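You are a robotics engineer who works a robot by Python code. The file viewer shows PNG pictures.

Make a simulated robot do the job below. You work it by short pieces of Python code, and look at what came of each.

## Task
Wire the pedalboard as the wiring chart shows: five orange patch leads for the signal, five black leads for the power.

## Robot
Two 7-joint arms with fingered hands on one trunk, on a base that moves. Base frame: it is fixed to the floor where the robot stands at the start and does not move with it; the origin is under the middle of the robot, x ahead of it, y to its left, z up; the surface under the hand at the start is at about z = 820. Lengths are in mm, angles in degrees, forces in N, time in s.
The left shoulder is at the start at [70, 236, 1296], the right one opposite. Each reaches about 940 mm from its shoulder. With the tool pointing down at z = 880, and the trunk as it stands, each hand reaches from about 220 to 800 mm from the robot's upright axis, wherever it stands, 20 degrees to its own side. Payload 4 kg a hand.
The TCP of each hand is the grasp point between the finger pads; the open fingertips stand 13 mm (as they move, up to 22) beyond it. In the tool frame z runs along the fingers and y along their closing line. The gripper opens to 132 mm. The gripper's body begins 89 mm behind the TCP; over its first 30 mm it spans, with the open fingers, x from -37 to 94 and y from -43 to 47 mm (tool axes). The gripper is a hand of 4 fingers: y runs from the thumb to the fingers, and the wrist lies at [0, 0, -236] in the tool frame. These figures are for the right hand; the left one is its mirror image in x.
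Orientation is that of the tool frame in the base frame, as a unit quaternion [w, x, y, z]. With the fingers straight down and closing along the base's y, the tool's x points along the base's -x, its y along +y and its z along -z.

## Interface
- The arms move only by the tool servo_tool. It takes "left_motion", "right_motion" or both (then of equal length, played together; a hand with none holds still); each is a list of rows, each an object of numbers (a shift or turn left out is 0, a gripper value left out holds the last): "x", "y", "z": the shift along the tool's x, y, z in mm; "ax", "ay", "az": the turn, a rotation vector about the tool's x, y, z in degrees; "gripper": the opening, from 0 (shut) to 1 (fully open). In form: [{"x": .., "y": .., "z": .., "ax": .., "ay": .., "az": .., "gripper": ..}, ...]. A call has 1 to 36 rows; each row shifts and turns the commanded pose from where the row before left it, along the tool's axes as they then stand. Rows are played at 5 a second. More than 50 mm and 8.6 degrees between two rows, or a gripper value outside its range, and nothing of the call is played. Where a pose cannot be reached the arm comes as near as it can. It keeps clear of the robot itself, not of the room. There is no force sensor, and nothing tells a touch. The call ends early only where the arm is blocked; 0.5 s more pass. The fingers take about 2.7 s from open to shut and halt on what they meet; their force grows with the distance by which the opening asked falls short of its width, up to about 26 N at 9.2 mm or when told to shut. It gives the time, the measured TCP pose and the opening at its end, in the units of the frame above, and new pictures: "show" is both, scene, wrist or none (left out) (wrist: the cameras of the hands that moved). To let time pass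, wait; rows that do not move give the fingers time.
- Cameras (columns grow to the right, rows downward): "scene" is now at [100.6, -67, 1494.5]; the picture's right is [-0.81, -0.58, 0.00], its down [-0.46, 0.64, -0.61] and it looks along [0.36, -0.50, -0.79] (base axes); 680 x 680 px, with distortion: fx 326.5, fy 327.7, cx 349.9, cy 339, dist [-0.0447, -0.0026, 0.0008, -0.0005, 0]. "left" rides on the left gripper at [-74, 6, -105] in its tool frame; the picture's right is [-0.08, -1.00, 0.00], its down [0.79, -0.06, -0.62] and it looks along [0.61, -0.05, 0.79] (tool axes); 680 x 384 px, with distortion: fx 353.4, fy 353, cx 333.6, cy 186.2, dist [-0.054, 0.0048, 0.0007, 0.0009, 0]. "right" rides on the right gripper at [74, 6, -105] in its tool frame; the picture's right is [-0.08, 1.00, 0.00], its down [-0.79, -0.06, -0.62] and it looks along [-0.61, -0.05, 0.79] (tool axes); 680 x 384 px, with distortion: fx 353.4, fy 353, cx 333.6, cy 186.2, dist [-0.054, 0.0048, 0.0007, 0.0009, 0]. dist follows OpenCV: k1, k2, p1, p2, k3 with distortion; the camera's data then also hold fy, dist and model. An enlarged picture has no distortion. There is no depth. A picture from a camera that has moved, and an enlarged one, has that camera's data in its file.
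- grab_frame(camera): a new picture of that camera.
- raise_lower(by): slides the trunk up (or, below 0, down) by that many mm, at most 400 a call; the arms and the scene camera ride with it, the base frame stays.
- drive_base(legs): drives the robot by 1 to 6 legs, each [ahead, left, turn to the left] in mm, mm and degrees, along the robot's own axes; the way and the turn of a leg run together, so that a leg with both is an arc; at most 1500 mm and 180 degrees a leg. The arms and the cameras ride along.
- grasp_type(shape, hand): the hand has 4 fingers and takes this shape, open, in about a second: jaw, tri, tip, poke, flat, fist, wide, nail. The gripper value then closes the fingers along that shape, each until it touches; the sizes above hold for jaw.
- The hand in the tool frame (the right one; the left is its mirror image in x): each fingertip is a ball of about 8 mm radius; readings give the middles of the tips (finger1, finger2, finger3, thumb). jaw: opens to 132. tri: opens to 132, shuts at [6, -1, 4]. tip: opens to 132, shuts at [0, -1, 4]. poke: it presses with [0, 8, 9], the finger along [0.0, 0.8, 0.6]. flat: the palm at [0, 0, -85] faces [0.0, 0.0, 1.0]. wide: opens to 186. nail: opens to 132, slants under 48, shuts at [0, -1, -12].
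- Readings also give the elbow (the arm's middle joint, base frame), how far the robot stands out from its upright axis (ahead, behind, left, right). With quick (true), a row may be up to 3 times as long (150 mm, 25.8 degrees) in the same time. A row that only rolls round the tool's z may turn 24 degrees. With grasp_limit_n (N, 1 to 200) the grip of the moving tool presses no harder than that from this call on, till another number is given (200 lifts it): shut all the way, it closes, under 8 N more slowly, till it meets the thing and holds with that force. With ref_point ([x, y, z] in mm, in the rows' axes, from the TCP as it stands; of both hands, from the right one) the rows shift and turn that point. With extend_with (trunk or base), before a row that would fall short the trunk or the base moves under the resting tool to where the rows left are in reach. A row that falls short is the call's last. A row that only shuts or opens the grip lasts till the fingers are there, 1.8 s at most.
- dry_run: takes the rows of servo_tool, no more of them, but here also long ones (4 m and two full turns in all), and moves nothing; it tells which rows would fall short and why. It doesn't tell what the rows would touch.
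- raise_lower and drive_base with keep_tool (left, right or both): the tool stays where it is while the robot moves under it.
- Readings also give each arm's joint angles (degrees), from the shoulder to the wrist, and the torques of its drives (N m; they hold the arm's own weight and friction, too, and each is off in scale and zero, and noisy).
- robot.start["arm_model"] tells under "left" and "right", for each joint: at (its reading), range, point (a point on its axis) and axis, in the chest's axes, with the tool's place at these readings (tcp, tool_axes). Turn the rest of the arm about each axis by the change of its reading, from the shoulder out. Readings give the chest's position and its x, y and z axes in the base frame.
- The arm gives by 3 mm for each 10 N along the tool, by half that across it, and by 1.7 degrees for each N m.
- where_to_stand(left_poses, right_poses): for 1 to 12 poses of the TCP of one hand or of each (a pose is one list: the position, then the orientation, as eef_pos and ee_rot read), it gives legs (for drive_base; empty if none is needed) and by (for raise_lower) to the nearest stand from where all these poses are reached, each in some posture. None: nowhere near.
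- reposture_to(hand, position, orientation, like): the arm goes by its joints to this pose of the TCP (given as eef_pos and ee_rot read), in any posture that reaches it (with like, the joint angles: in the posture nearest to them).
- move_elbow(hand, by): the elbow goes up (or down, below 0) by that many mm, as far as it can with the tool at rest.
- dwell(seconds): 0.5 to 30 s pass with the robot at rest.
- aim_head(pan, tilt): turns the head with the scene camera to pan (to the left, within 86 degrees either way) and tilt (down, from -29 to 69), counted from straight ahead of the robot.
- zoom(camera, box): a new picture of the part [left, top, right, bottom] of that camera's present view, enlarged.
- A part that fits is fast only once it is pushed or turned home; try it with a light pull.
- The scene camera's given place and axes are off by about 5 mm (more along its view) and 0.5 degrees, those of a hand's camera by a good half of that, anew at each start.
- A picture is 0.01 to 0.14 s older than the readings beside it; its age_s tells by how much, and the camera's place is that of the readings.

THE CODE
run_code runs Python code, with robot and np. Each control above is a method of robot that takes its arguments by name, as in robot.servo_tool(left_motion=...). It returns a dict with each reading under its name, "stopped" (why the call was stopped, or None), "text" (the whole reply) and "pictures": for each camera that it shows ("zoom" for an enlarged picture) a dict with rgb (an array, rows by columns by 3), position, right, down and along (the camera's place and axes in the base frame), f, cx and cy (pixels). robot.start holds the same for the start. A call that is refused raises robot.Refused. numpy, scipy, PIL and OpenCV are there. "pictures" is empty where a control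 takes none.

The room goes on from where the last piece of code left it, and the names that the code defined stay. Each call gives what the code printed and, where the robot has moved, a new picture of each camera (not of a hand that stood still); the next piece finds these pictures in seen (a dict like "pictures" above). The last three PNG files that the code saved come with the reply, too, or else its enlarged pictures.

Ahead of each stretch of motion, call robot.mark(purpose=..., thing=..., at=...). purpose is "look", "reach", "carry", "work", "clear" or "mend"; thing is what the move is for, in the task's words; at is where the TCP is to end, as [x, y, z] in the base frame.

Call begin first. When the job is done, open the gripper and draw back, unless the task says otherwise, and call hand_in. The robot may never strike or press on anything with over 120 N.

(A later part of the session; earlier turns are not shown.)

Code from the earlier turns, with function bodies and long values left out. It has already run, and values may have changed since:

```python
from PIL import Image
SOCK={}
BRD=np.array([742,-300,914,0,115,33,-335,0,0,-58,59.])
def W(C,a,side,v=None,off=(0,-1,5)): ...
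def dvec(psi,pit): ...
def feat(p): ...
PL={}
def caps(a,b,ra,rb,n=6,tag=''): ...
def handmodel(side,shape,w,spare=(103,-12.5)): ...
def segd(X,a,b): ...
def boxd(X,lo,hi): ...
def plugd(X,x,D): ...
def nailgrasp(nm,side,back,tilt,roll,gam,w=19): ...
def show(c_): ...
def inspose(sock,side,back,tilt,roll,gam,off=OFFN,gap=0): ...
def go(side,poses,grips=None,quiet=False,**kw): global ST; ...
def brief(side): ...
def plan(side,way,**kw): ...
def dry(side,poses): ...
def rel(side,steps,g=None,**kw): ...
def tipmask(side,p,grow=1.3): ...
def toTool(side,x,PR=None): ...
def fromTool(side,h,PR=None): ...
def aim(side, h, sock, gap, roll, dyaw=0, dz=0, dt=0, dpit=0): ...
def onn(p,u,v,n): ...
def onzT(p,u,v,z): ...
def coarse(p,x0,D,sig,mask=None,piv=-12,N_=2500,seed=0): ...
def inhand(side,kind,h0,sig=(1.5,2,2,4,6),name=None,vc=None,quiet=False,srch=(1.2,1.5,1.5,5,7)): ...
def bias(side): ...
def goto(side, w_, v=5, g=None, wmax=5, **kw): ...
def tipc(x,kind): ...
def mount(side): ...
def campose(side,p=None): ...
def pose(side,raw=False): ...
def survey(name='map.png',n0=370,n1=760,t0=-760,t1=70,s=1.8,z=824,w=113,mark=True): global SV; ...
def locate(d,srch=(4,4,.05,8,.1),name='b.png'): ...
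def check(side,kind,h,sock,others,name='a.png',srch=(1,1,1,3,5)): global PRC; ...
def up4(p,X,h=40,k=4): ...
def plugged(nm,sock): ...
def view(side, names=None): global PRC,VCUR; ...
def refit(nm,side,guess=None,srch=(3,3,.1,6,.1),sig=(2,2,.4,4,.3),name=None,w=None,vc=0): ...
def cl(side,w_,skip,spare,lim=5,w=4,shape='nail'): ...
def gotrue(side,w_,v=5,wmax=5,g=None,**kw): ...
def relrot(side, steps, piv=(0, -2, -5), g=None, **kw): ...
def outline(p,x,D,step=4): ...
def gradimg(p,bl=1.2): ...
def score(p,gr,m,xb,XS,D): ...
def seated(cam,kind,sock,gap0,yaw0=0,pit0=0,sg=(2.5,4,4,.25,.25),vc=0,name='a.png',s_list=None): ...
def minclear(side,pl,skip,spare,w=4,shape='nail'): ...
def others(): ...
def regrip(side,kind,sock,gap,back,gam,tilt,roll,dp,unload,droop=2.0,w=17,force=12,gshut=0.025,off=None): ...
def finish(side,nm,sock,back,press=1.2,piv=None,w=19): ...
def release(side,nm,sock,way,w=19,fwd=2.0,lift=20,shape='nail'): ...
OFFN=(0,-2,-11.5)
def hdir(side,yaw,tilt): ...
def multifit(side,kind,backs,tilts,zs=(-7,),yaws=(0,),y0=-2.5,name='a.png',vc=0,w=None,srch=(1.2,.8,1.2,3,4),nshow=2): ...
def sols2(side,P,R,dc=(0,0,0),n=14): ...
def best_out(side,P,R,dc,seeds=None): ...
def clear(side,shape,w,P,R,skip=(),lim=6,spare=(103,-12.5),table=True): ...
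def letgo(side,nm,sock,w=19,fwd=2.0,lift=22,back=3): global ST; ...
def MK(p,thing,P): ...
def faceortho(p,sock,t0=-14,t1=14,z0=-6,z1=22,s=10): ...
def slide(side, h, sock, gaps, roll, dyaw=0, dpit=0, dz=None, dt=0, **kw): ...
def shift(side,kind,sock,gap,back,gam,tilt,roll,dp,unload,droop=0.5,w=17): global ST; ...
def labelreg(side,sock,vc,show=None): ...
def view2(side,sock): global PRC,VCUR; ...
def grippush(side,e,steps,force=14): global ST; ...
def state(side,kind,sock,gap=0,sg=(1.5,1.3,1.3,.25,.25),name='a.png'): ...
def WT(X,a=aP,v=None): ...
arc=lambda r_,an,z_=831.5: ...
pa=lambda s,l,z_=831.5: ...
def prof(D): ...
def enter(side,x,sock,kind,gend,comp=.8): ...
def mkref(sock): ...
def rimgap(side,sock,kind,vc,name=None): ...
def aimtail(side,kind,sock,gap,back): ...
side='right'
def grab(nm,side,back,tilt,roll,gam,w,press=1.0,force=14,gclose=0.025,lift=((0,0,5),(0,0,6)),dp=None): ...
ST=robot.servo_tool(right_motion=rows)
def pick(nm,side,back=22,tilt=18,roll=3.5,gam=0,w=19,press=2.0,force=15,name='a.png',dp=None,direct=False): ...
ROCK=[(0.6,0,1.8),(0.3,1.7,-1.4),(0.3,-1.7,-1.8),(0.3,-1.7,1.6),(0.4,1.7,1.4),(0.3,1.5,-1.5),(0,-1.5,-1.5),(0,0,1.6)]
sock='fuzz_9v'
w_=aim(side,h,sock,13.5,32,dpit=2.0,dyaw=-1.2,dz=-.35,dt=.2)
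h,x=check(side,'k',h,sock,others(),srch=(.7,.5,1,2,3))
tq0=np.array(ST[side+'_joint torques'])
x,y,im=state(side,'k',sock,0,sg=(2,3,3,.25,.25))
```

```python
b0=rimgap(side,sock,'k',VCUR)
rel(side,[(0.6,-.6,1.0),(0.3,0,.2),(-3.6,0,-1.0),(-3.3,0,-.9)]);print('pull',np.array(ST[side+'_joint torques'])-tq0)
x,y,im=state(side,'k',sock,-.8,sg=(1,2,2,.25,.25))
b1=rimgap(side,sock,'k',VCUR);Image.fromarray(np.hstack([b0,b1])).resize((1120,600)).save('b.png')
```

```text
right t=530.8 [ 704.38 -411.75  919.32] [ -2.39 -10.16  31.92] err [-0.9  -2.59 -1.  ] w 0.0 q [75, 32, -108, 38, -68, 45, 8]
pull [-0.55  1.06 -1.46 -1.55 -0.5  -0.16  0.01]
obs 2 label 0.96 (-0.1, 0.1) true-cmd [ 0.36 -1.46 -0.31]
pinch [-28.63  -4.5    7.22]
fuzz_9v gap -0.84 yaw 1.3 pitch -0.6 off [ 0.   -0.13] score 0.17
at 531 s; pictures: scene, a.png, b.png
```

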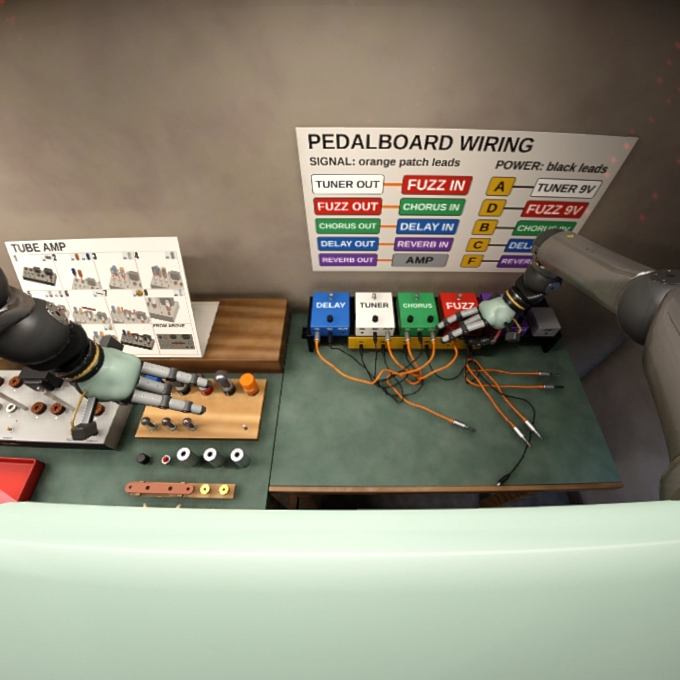

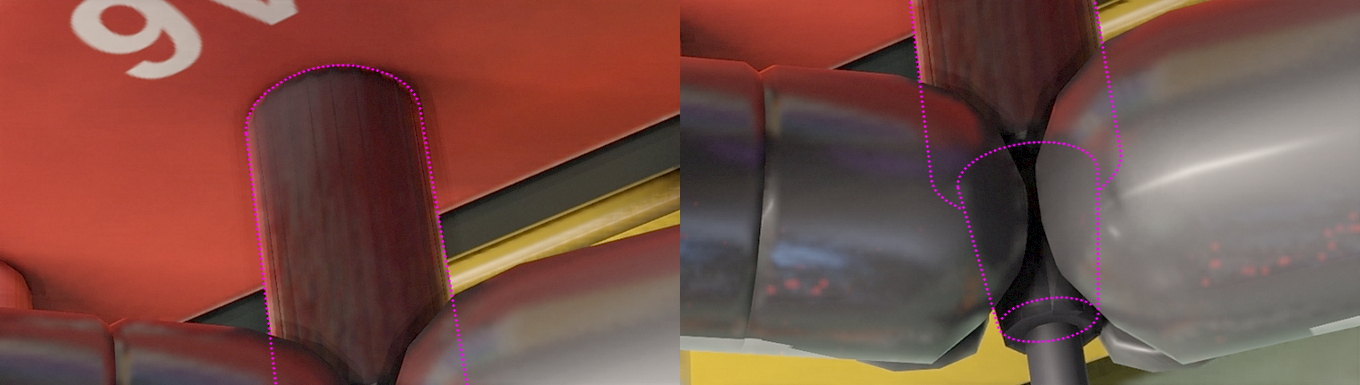

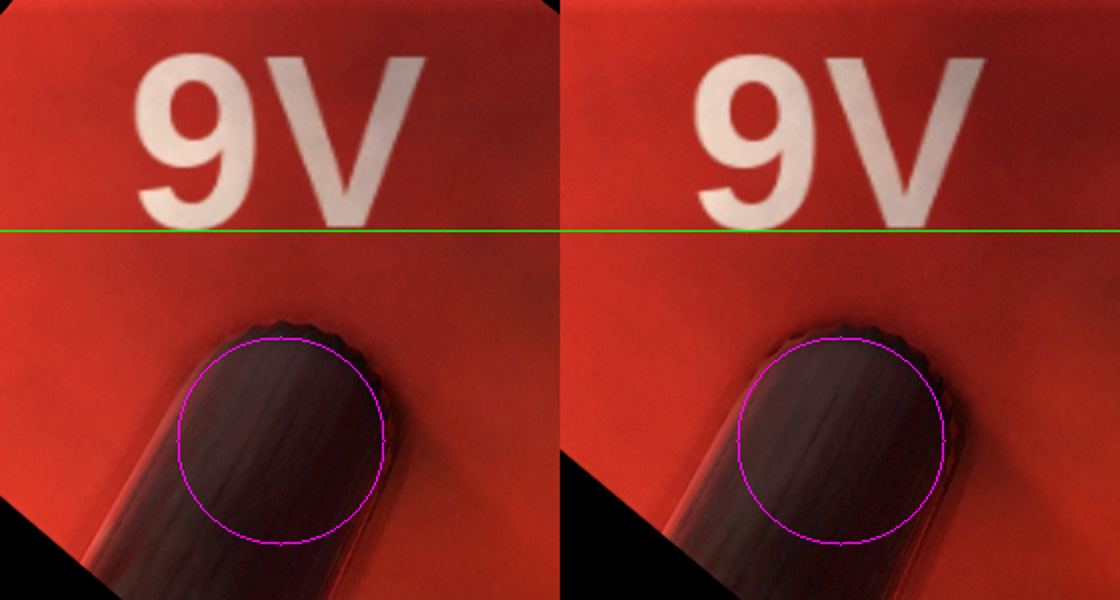

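```python
letgo(side,'k4b',sock,w=17,fwd=0.5,lift=20,back=14)
survey('map.png',370,760,-730,-100,2.2,mark=False)
locate({'o2a':None,'o5a':None,'o5b':None,'k5b':None,'o4a':None,'o4b':None})
for gam in (-20,12,22):
    C,a,P,R=nailgrasp('o2a',side,17.5,15,4.2,gam,23)
    print(gam,a[0],show(clear(side,'nail',23,P,R,skip=('o2a',),lim=8)),best_out(side,P,R,(0,0,0)))
```

```text
right t=533.7 [ 694.82 -420.58  937.76] [ -2.46 -10.18  31.87] err [-0.09 -0.92  0.71] w 15.7 q [76, 37, -104, 45, -70, 41, 9]
o2a [ 520.27 -399.84  826.96 -115.45    0.05] (103, 0.47) 0.77
o5a [ 507.59 -573.46  827.14 -150.31    0.05] (102, 0.42) 0.75
o5b [ 491.79 -539.09  826.93 -151.04   -0.01] (98, 0.63) 0.74
k5b [ 386.16 -455.92  825.6   124.14   -0.  ] (72, 0.42) 0.74
o4a [ 663.81 -665.64  827.    -94.33   -0.12] (88, 0.46) 0.82
o4b [ 625.02 -664.32  826.95  -92.23   -0.07] (93, 0.04) 0.83
-20 -135.4525691168991 {'ftip/mat': 3.8, 'rear/mat': 5.4, 'fdist/mat': 8.0} (np.float64(12.214241066955367), array([  81.62,   27.17, -134.79,   92.54,  -57.16,   -7.81, -157.47]))
12 -103.45256911689911 {'ftip/mat': 3.8, 'rear/mat': 5.4, 'fdist/mat': 8.0} (np.float64(8.275031859796854), array([  60.58,   38.3 , -101.85,   95.09,  -75.19,  -34.34,  163.72]))
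22 -93.45256911689911 {'ftip/mat': 3.8, 'rear/mat': 5.4, 'fdist/mat': 8.0} (np.float64(11.615609279963081), array([  61.59,   39.16, -104.34,   97.48,  -72.38,  -36.52,  154.72]))
at 534 s; pictures: scene, right, map.png, b.png
```

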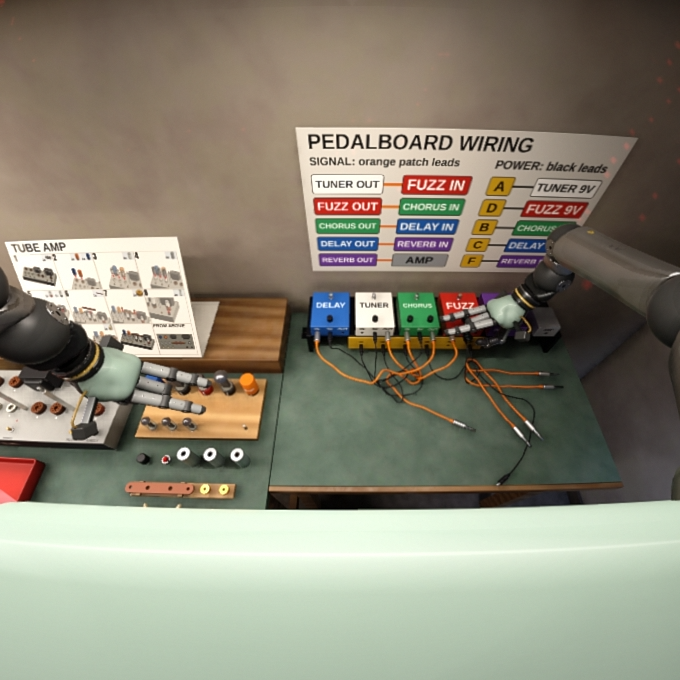

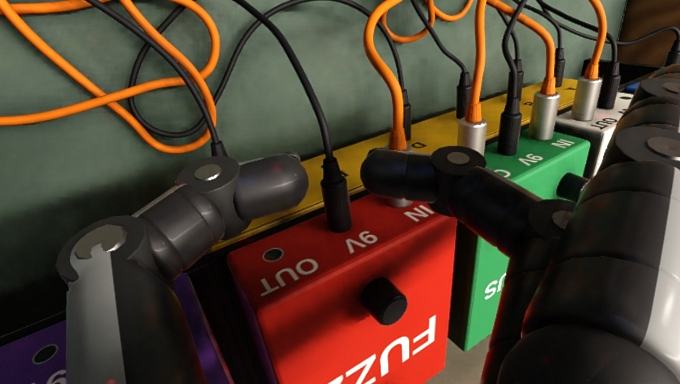

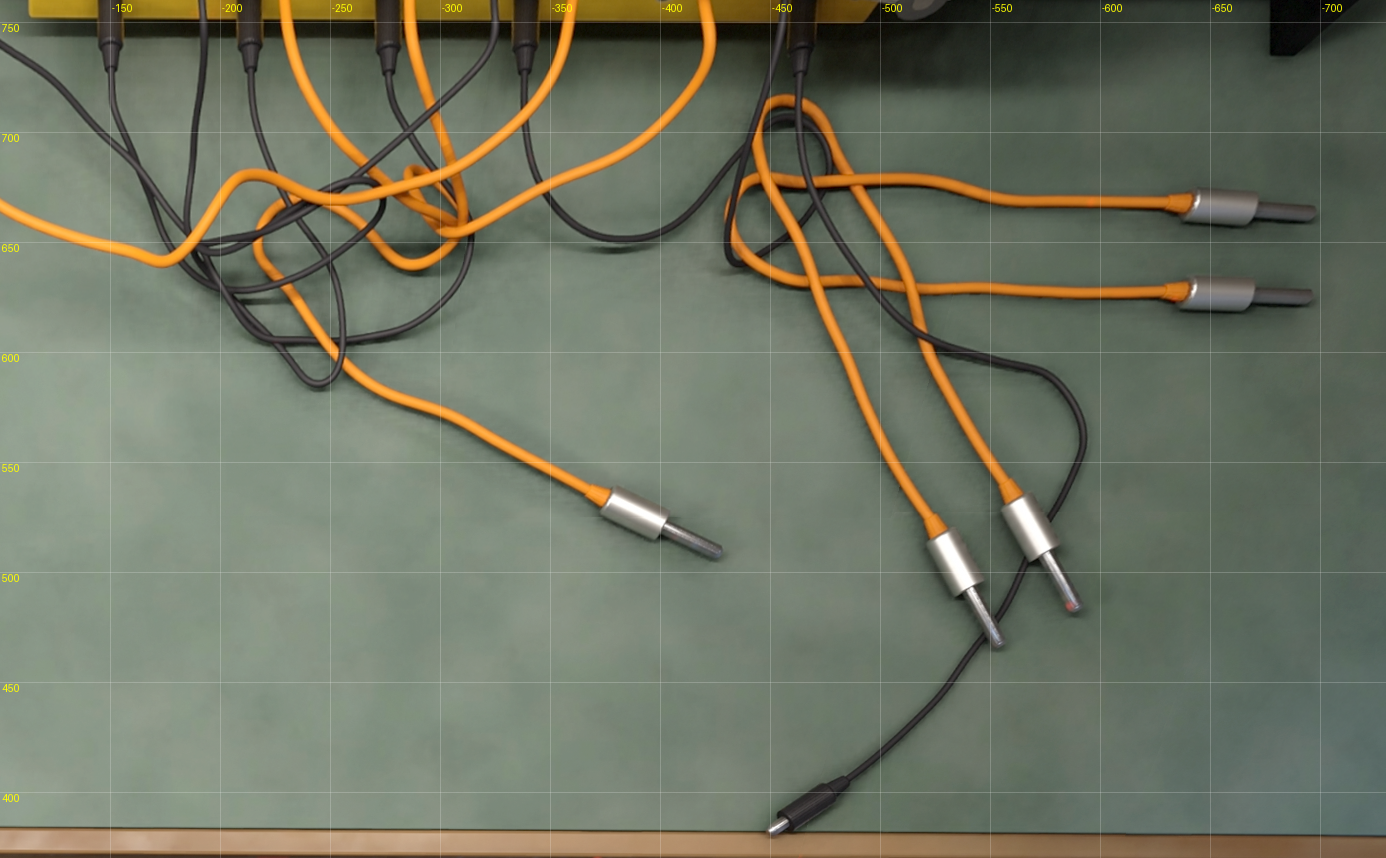

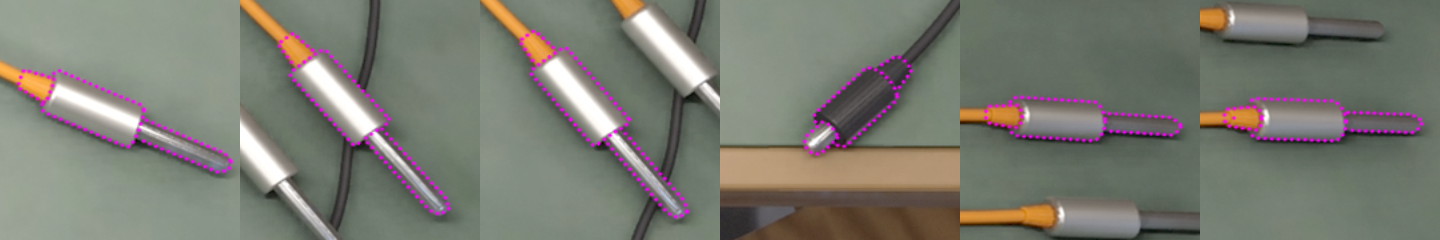

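```python
C,a,P,R=nailgrasp('o2a',side,17.5,15,4.2,24,24);C=C+[-2,0,0]
way=[([650,-420,960],-8,-2,26,20),([545,-400,935],-55,11,10,30),W(C+[-8,0,54],(a[0]+4,a[1],a[2]),side,25,OFFN),W(C+[-2,0,36],a,side,12,OFFN)]
pl=plan(side,way,psi0=0);print(len(pl),minclear(side,pl,(),(103,-12.5),w=22));d=dry(side,pl+plan(side,[W(C,a,side,12,OFFN)],start=pl[-1],psi0=a[0]));print(d)
if 'every row' in str(d):
    MK('reach','free plug of the orange lead from CHORUS IN',P);go(side,pl,[None,None]+[24/132]*(len(pl)-2))
    x1,im=refit('o2a',side,name='a.png')
```

```text
16 [28.7, 30, 30, 30, 30, 30, 30, 30, 30, 30, 30, 30, 30, 30, 30, 28.6]
every row is in reach
Traceback (most recent call last):
  File "code269", line 5, in <module>
    MK('reach','free plug of the orange lead from CHORUS IN',P);go(side,pl,[None,None]+[24/132]*(len(pl)-2))
                                                                ~~^^^^^^^^^^^^^^^^^^^^^^^^^^^^^^^^^^^^^^^^^^
  File "code30", line 7, in go
    ST=robot.servo_tool(**{side+'_motion':rows[i:i+36]},**kw)
Refused: row 4 steps farther than a row can; nothing moved
at 534 s; pictures: scene
```

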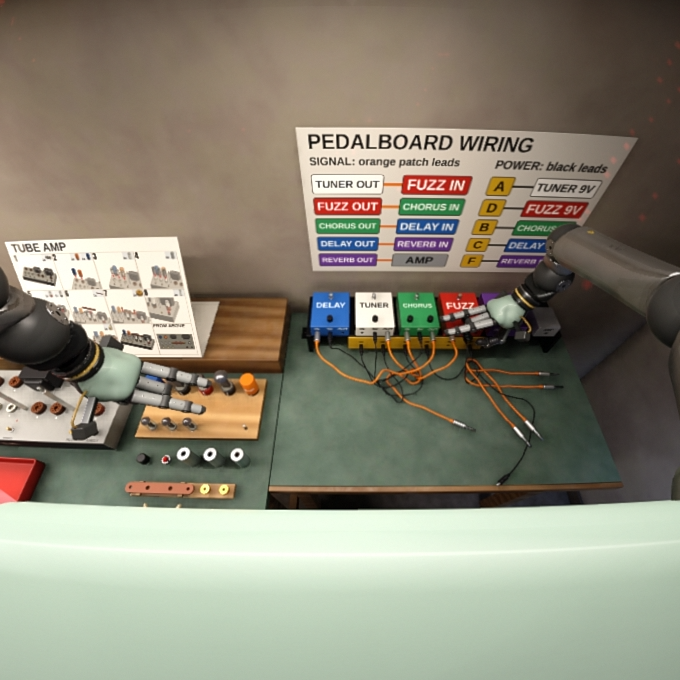

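```python
pl=plan(side,way,psi0=0,wmax=6.8);print(len(pl))
go(side,pl,[None,None]+[24/132]*(len(pl)-2))
x1,im=refit('o2a',side,name='a.png')
```

```text
18
right t=538.4 [ 526.49 -386.29  856.06] [-91.37  14.91   4.24] err [-0.03  0.8   0.45] w 21.0 q [68, 40, -108, 105, -75, -34, 159]
o2a [ 519.83 -401.18  827.4  -115.78    0.67] moved [-0.44 -1.34  0.44 -0.32  0.62] (242, 0.04) 0.77
at 538 s; pictures: scene, right, a.png
```

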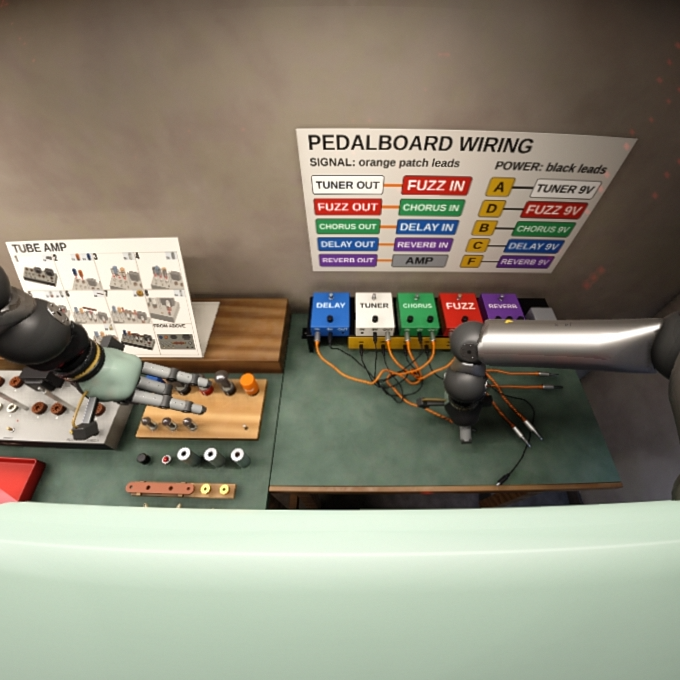

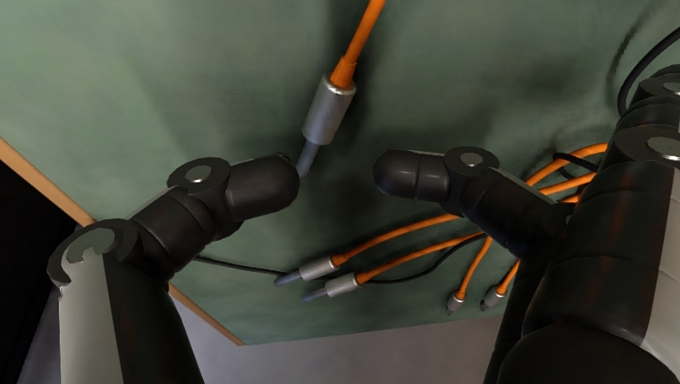

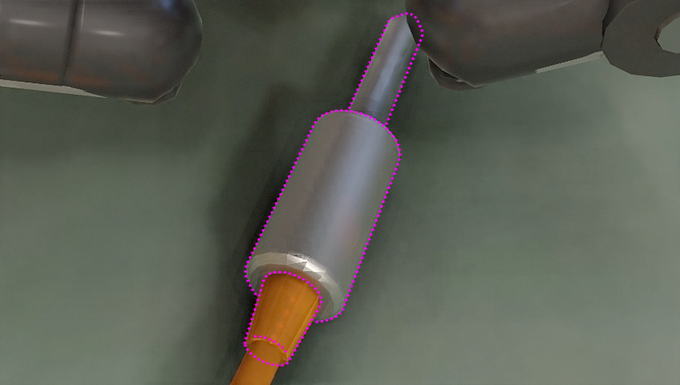

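```python
PL['o2a']=x1
h=pick('o2a',side,back=16.5,tilt=15,roll=4.2,gam=22,w=24,press=1.8,force=15,dp=np.array([0.2,0.8,0.6]))
```

```text
right t=540.3 [ 527.58 -390.    817.97] [-93.63  14.97   4.11] err [-1.83  0.28  0.36] w 23.5 q [64, 39, -108, 98, -70, -35, 156]
right t=541.4 [ 529.26 -389.57  818.91] [-93.59  14.88   4.33] err [-0.15  0.71  1.3 ] w 12.2 q [64, 39, -108, 98, -70, -35, 156]
right t=543.6 [ 529.43 -389.25  834.61] [-93.76  15.05   4.46] err [ 0.02  1.03 -0.  ] w 7.5 q [66, 39, -109, 101, -72, -34, 158]
0.604 back 15.4 axis at pinch [-1.78 -7.2 ] yaw/tilt -9.5 9.6
0.594 back 15.9 axis at pinch [-1.73 -6.54] yaw/tilt -9.4 9.4
0.590 back 16.1 axis at pinch [-1.69 -6.51] yaw/tilt -9.5 9.5
0.589 back 16.4 axis at pinch [-1.66 -6.24] yaw/tilt -9.6 9.5
0.535 back 14.3 axis at pinch [-1.81 -8.66] yaw/tilt -9.4 10.8
in hand [-15.7   -4.38  -3.97] yaw/tilt -9.6 9.1 world [ 523.53 -403.02  842.16 -103.84    5.14] (466, 0.58) score 0.64
at 544 s; pictures: scene, right, a.png
```

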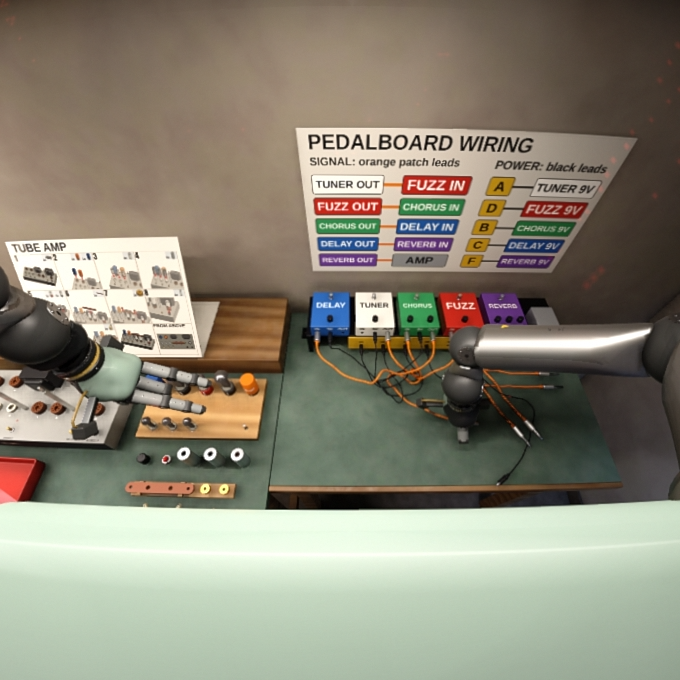

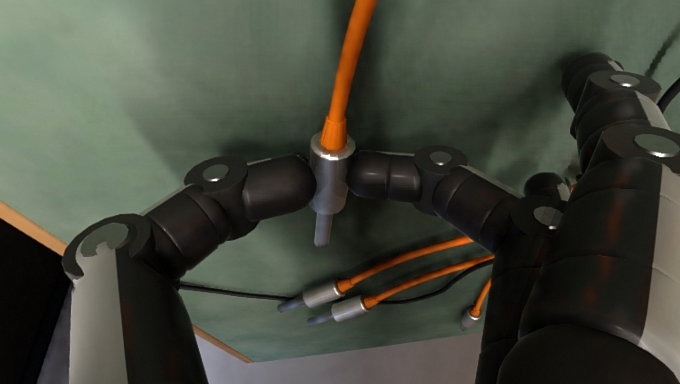

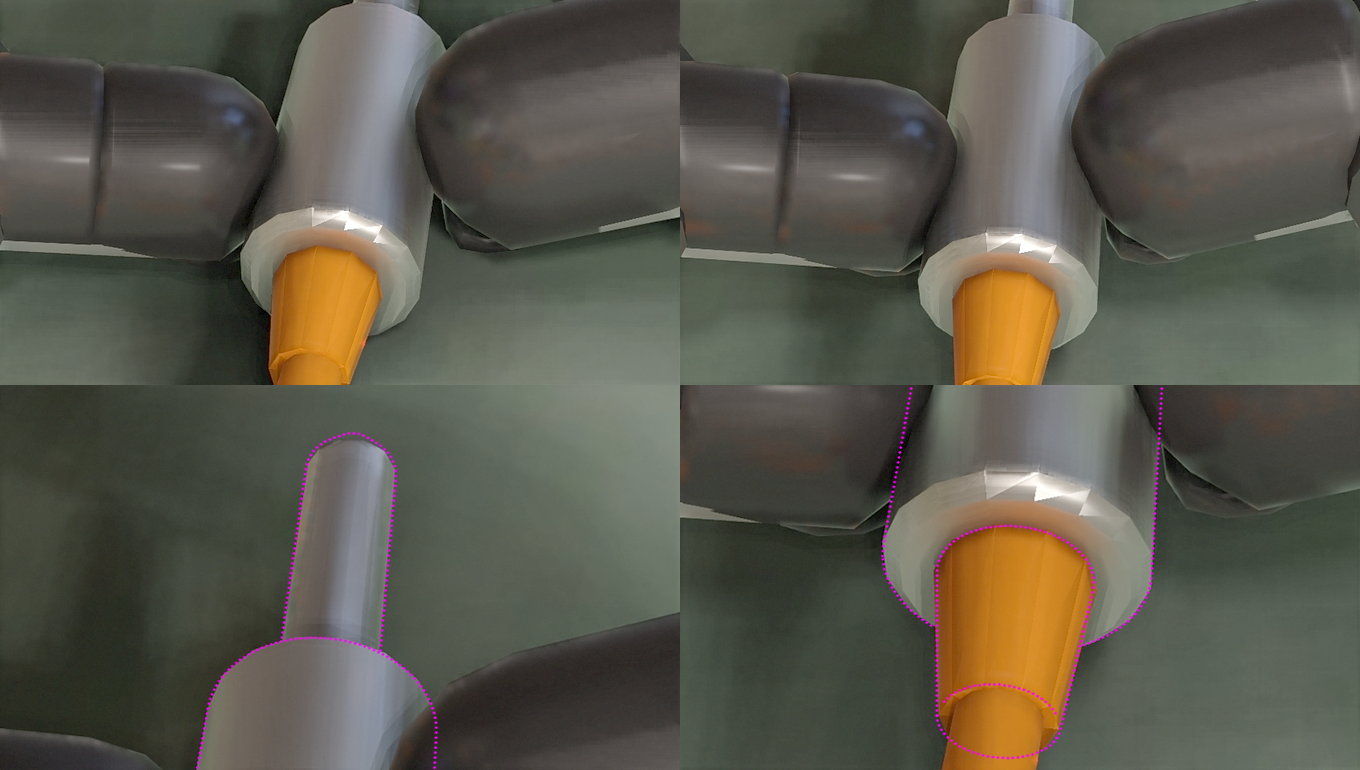

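```python
sock='fuzz_out';h_=(h[0],hdir(side,-7.5,7))
w_=aim(side,h_,sock,41,32);print(w_,cl(side,aim(side,h_,sock,8,32),('o2a',),(92,-5),lim=10,w=8))
way=[([522,-412,872],-95,15,4,14),([535,-492,895],-85,14,6,22),([590,-478,928],-35,11,20,22),(w_[0]+[-24,-4,5],w_[1]-6,w_[2],30,18),(w_[0]-[.3,-1.5,.6],*w_[1:],8)]
pl=plan(side,way,psi0=-94,wmax=7);print(len(pl),minclear(side,pl,('o2a',),(92,-5),w=8));d=dry(side,pl[:36]);print(d)
if 'every row' in str(d):
    MK('carry','orange lead from CHORUS IN to FUZZ OUT',aim(side,h_,sock,10,32)[0]);go(side,pl)
    h=multifit(side,'o',(14,17),(0,5,10),(-6.5,),(-8,0),name=None)
    h,x=check(side,'o',h,sock,others())
```

```text
(array([ 679.22, -441.46,  917.39]), np.float64(8.508396850365983), np.float64(11.718805063713962), 32) {}
25 [18.7, 30, 30, 30, 30, 30, 30, 30, 30, 30, 30, 30, 30, 30, 30, 30, 30, 30, 30, 30, 30, 30, 30, 30, 27.0]
every row is in reach
right t=549.9 [ 679.32 -441.98  916.18] [ 8.32 11.81 31.97] err [ 0.4  -2.02 -0.62] w 6.8 q [76, 58, -111, 76, -36, 28, 20]
0.577 back 16.6 axis at pinch [-1.58 -5.5 ] yaw/tilt -7.9 3.6
0.568 back 16.3 axis at pinch [-1.62 -5.96] yaw/tilt -7.9 4.3
0.567 back 15.7 axis at pinch [-1.55 -6.54] yaw/tilt -7.9 4.3
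0.565 back 16.6 axis at pinch [-1.6  -5.62] yaw/tilt -7.9 3.4
0.563 back 15.9 axis at pinch [-1.61 -6.53] yaw/tilt -7.8 4.1
h [-15.84  -3.82  -5.19] yaw/tilt -7.9 3.9 | tip [-12.55  -1.83   1.35] front [-41.9   -0.69   0.11] yaw,pitch -2.2 2.4 obs 3 true-cmd [-0.46 -1.92 -0.63]
at 550 s; pictures: scene, right, a.png
```

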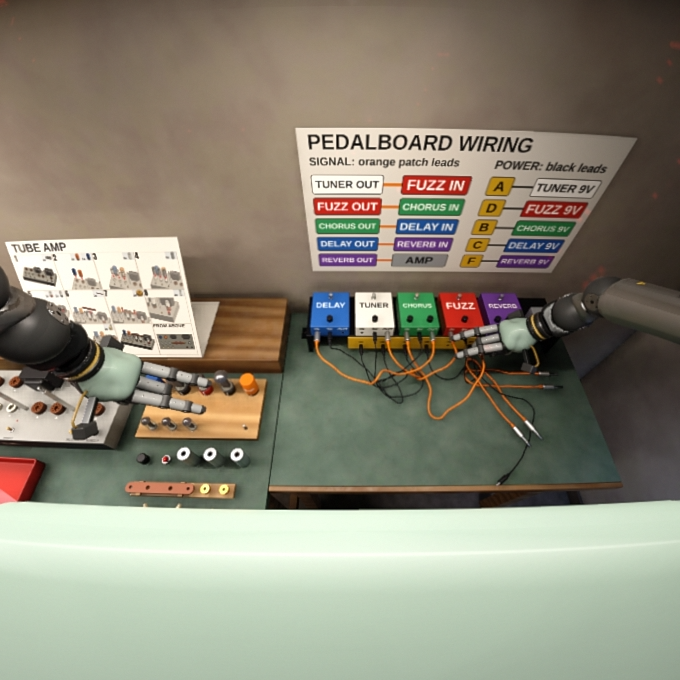

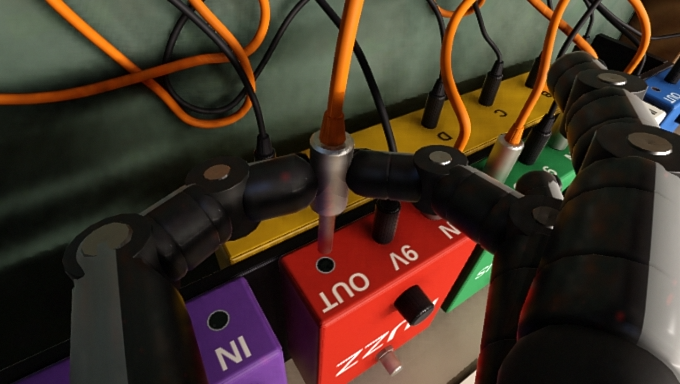

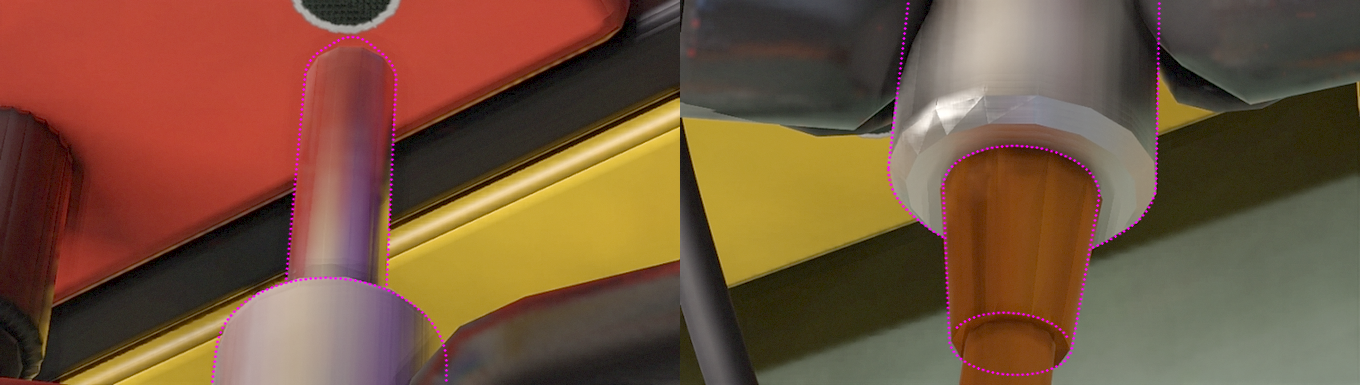

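```python
h=(h[0],hdir(side,-7.9,4.4));print(cl(side,aim(side,h,sock,9,32),('o2a',),(92,-5),lim=12,w=7))
MK('work','orange plug into FUZZ OUT',aim(side,h,sock,10,32)[0])
gotrue(side,aim(side,h,sock,32.5,32),v=4,wmax=4)
h,x=check(side,'o',h,sock,others(),srch=(.4,.3,.4,1,1));tq0=np.array(ST[side+'_joint torques']);view2(side,sock)
x=fromTool(side,h,PRC);print('tip',x[:3]+29.4*dvec(x[3],x[4])-SOCK[sock],x[3:])
```

```text
{'tprox/pedals': 10.0, 'tmid/pedals': 10.5}
right t=550.9 [ 688.14 -441.9   916.2 ] [ 8.91  9.51 32.44] err [ 0.16 -2.01 -1.  ] w 6.8 q [77, 54, -112, 71, -39, 32, 19]
h [-15.72  -3.85  -5.25] yaw/tilt -7.9 4.0 | tip [-2.71 -0.93  0.79] front [-32.11  -0.74   0.6 ] yaw,pitch -0.4 0.4 obs 4 true-cmd [ 0.03 -2.51 -0.01]
obs 3 label 0.96 (-0.2, -0.1) true-cmd [ 0.13 -2.41 -0.  ]
tip [-2.58 -0.81  0.76] [-0.68  0.34]
at 551 s; pictures: scene, right, a.png
```

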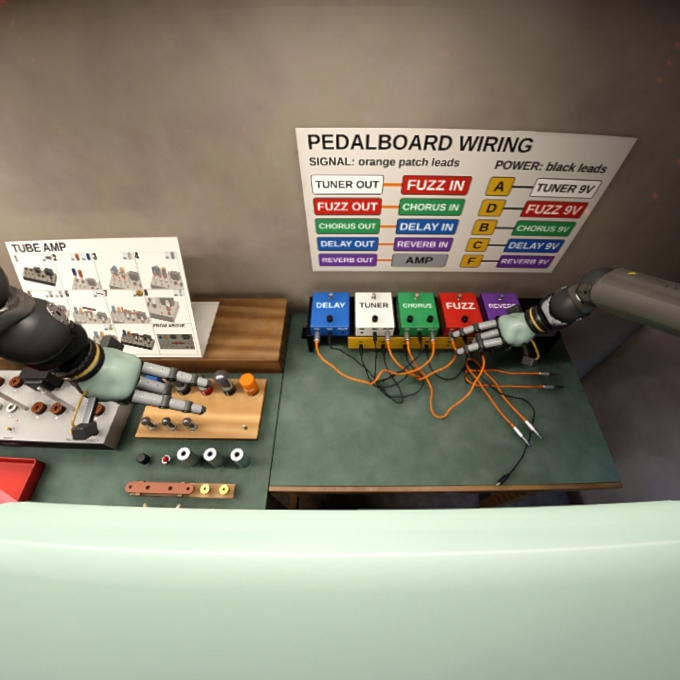

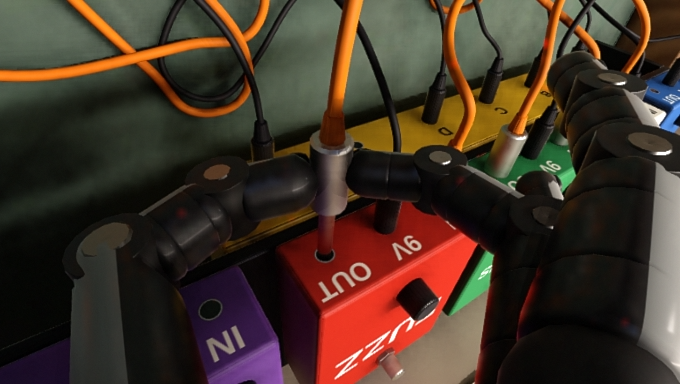

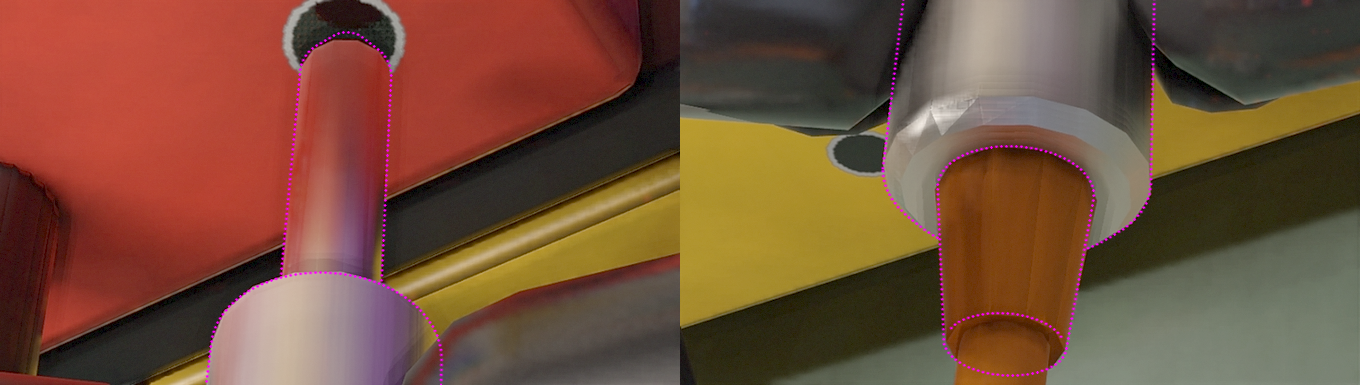

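```python
x[3]=BRD[3]-.1;x[4]=0.0
enter(side,x,sock,'o',9.5)
x,y,im=state(side,'o',sock,12,sg=(2.5,1.5,1.5,.25,.25))
```

```text
right t=552.6 [ 709.18 -441.83  916.21] [ 8.86  9.36 32.45] err [-1.28 -2.62 -1.15] w 6.2 q [77, 50, -113, 64, -40, 35, 18]
push [ 3.12  0.17  1.57 -0.52  0.85 -0.24  0.04]
obs 2 label 0.96 (-0.2, 0.0) true-cmd [-1.61 -2.2  -0.78]
pinch [-27.47  -2.57   3.71]
fuzz_out gap 12.62 yaw -1.0 pitch 1.9 off [-0.05  0.17] score 0.29
at 553 s; pictures: scene, right, a.png
```

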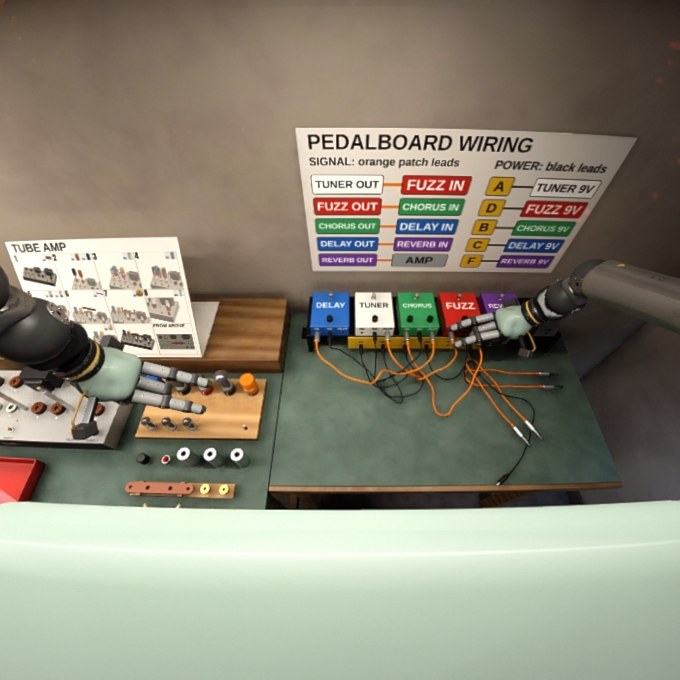

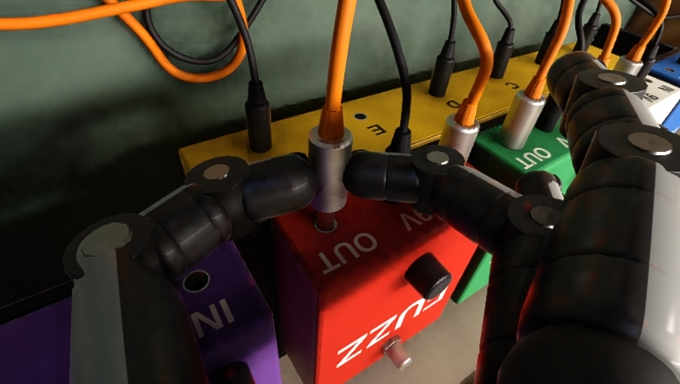

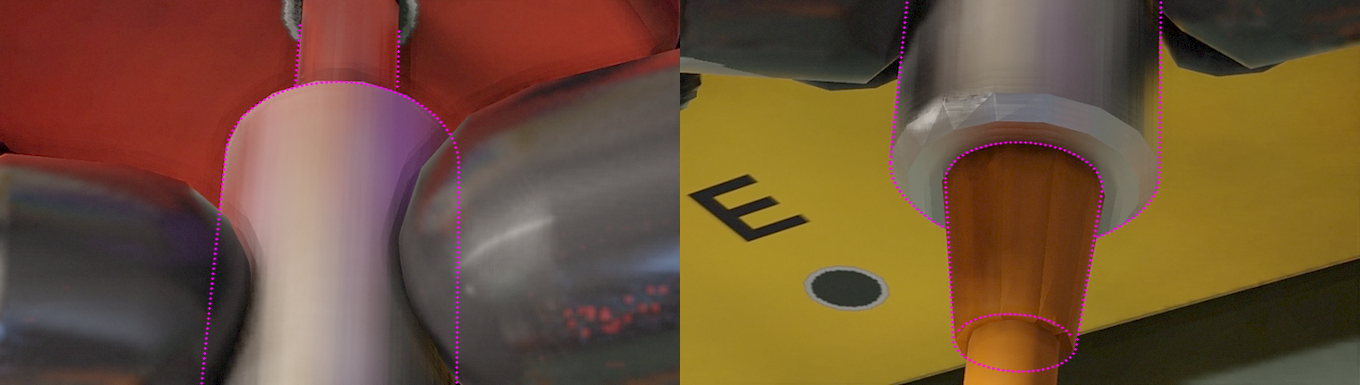

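```python
x,y,e=shift(side,'o',sock,12.6,34.5,0,11,32,np.array([0.2,-2.2,-0.1]),(-1.6,0,0),w=19)
x,y,e=aimtail(side,'o',sock,y[0],34.5)
```

```text
right t=554.9 [ 690.71 -436.59  912.2 ] [-0.12 11.23 32.13] err [ 0.09  0.07 -0.26] w 20.4 q [74, 58, -109, 78, -33, 23, 28]
obs 1 true-cmd [ 0.47 -0.52 -0.25]
fuzz_out gap 12.60 yaw -1.4 pitch 1.7 off [ 0.28 -0.16] score 0.46
pinch [-46.84   1.94  -0.67] tail - pinch [-0.21 -0.17 -0.92]
obs 1 label 0.96 (0.1, -0.4) true-cmd [ 0.62 -0.56  0.09]
fuzz_out gap 12.07 yaw -1.5 pitch 1.8 off [ 0.36 -0.05] score 0.47
pinch [-46.69   1.89  -0.34] tail - pinch [ 0.17 -0.05 -1.2 ] in tool [ 0.03 -0.68  1.01]
at 555 s; pictures: scene, right, a.png
```

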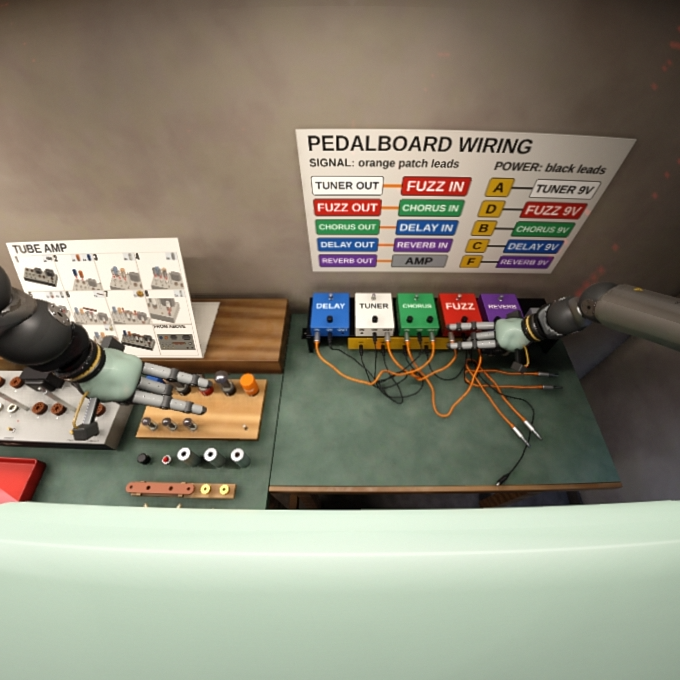

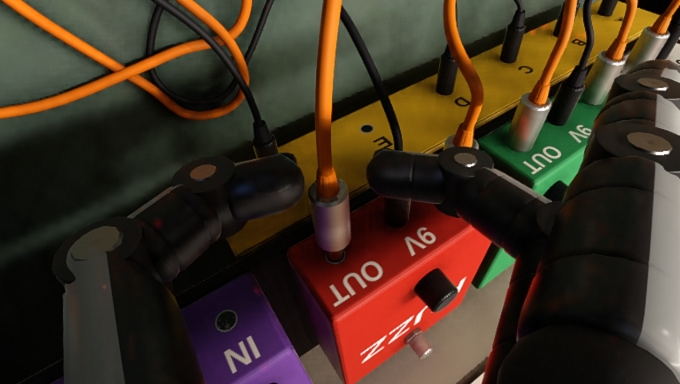

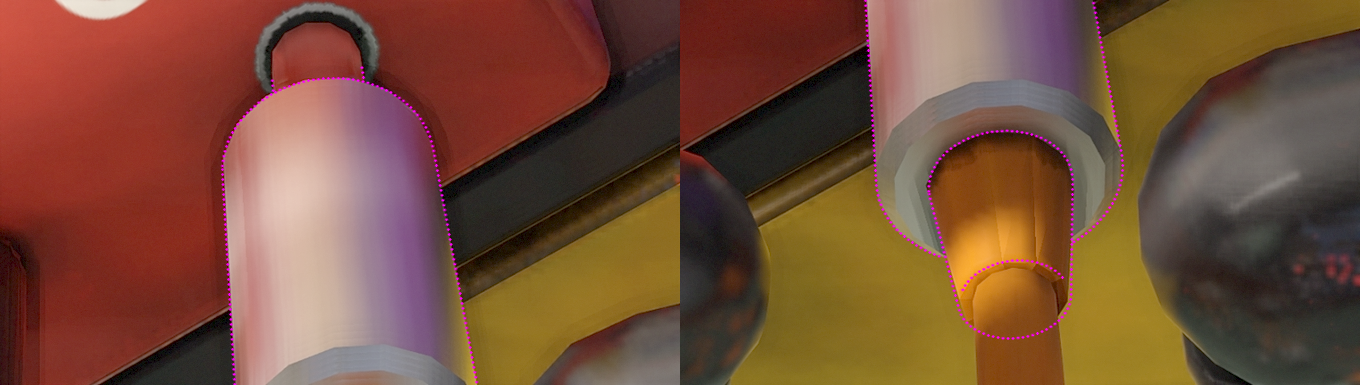

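```python
tq0=np.array(ST[side+'_joint torques'])
grippush(side,e-1.3*PRC[1][:,2],[(3.4,-1.0,1.1),(4.5,-.4,.5),(4.5,0,.5),(3.4,0,.9),(3.0,0,1.1)]+ROCK,force=13)
x,y,im=state(side,'o',sock,-.8,sg=(1,1,1,.25,.25));b0=rimgap(side,sock,'o',VCUR)
```

```text
right t=559.4 [ 703.93 -440.18  913.15] [-0.46 10.73 32.18] err [-7.6  -1.4  -3.48] w 1.6 q [74, 55, -108, 73, -34, 26, 28]
push [ 9.81 -0.96  5.34 -3.09  3.15 -0.95 -0.02]
obs 1 label 0.89 (-0.1, -0.2) true-cmd [-7.11 -1.37 -2.93]
pinch [-33.45  -1.06   0.82]
fuzz_out gap -1.22 yaw -0.1 pitch -0.1 off [0.04 0.06] score 0.24
at 559 s; pictures: scene, right, a.png
```

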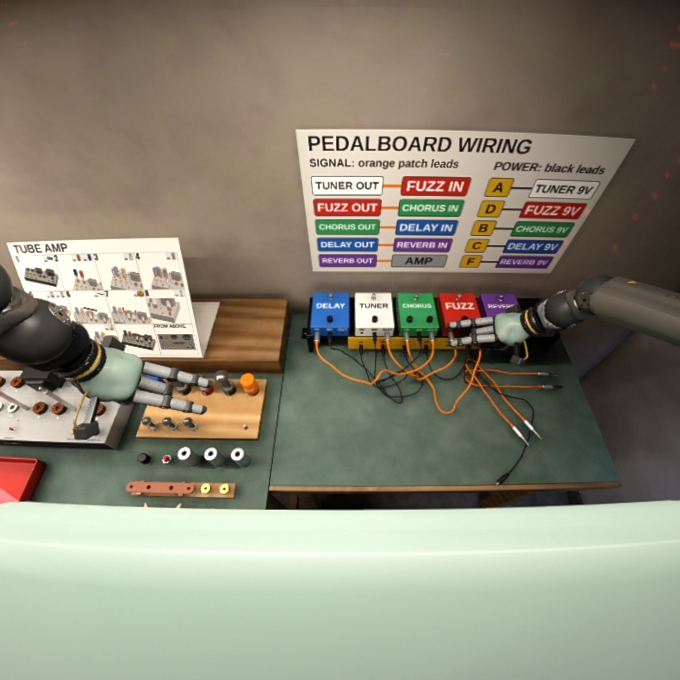

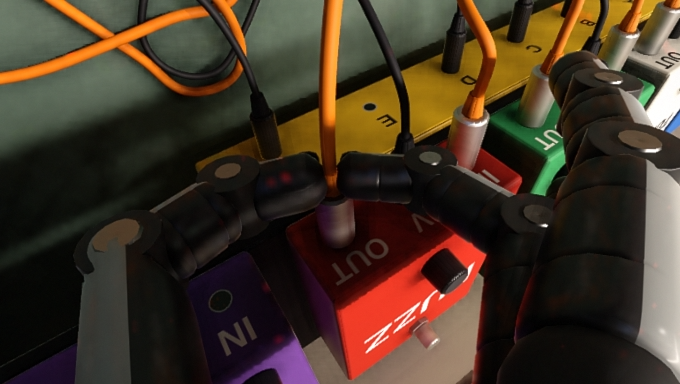

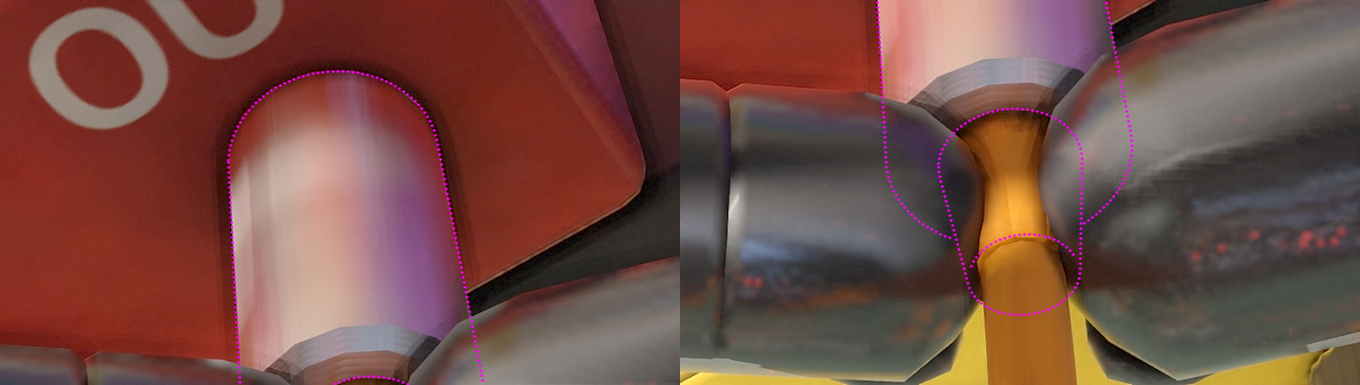

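```python
rel(side,[(-4.8,0.3,-2.0),(-4.6,0.3,-1.7)]);print('pull',np.array(ST[side+'_joint torques'])-tq0)
x,y,im=state(side,'o',sock,-1,sg=(1,1,1,.25,.25),name=None)
b1=rimgap(side,sock,'o',VCUR);Image.fromarray(np.hstack([b0,b1])).resize((1120,600)).save('b.png')
if y[0]<-.7:
    letgo(side,'o2a',sock,w=19,fwd=1.2)
    survey('map.png',370,760,-760,-260,2.6,mark=False)
```

```text
right t=560.3 [ 702.84 -441.02  913.  ] [-0.18 11.35 32.18] err [ 0.7  -2.84  0.07] w 1.5 q [74, 56, -108, 75, -34, 24, 28]
pull [ 0.19 -0.18 -0.92  1.14 -0.77  0.6  -0.08]
obs 1 label 0.90 (-0.6, 0.3) true-cmd [ 0.23 -1.19  0.42]
pinch [-35.58  -0.29   0.46]
fuzz_out gap -1.51 yaw 0.1 pitch -0.7 off [0.24 0.1 ] score 0.23
right t=562.2 [ 694.82 -451.32  931.23] [-0.07 11.44 32.05] err [-1.24 -1.72 -0.02] w 19.4 q [76, 59, -108, 78, -36, 25, 27]
at 562 s; pictures: scene, right, b.png, map.png
```

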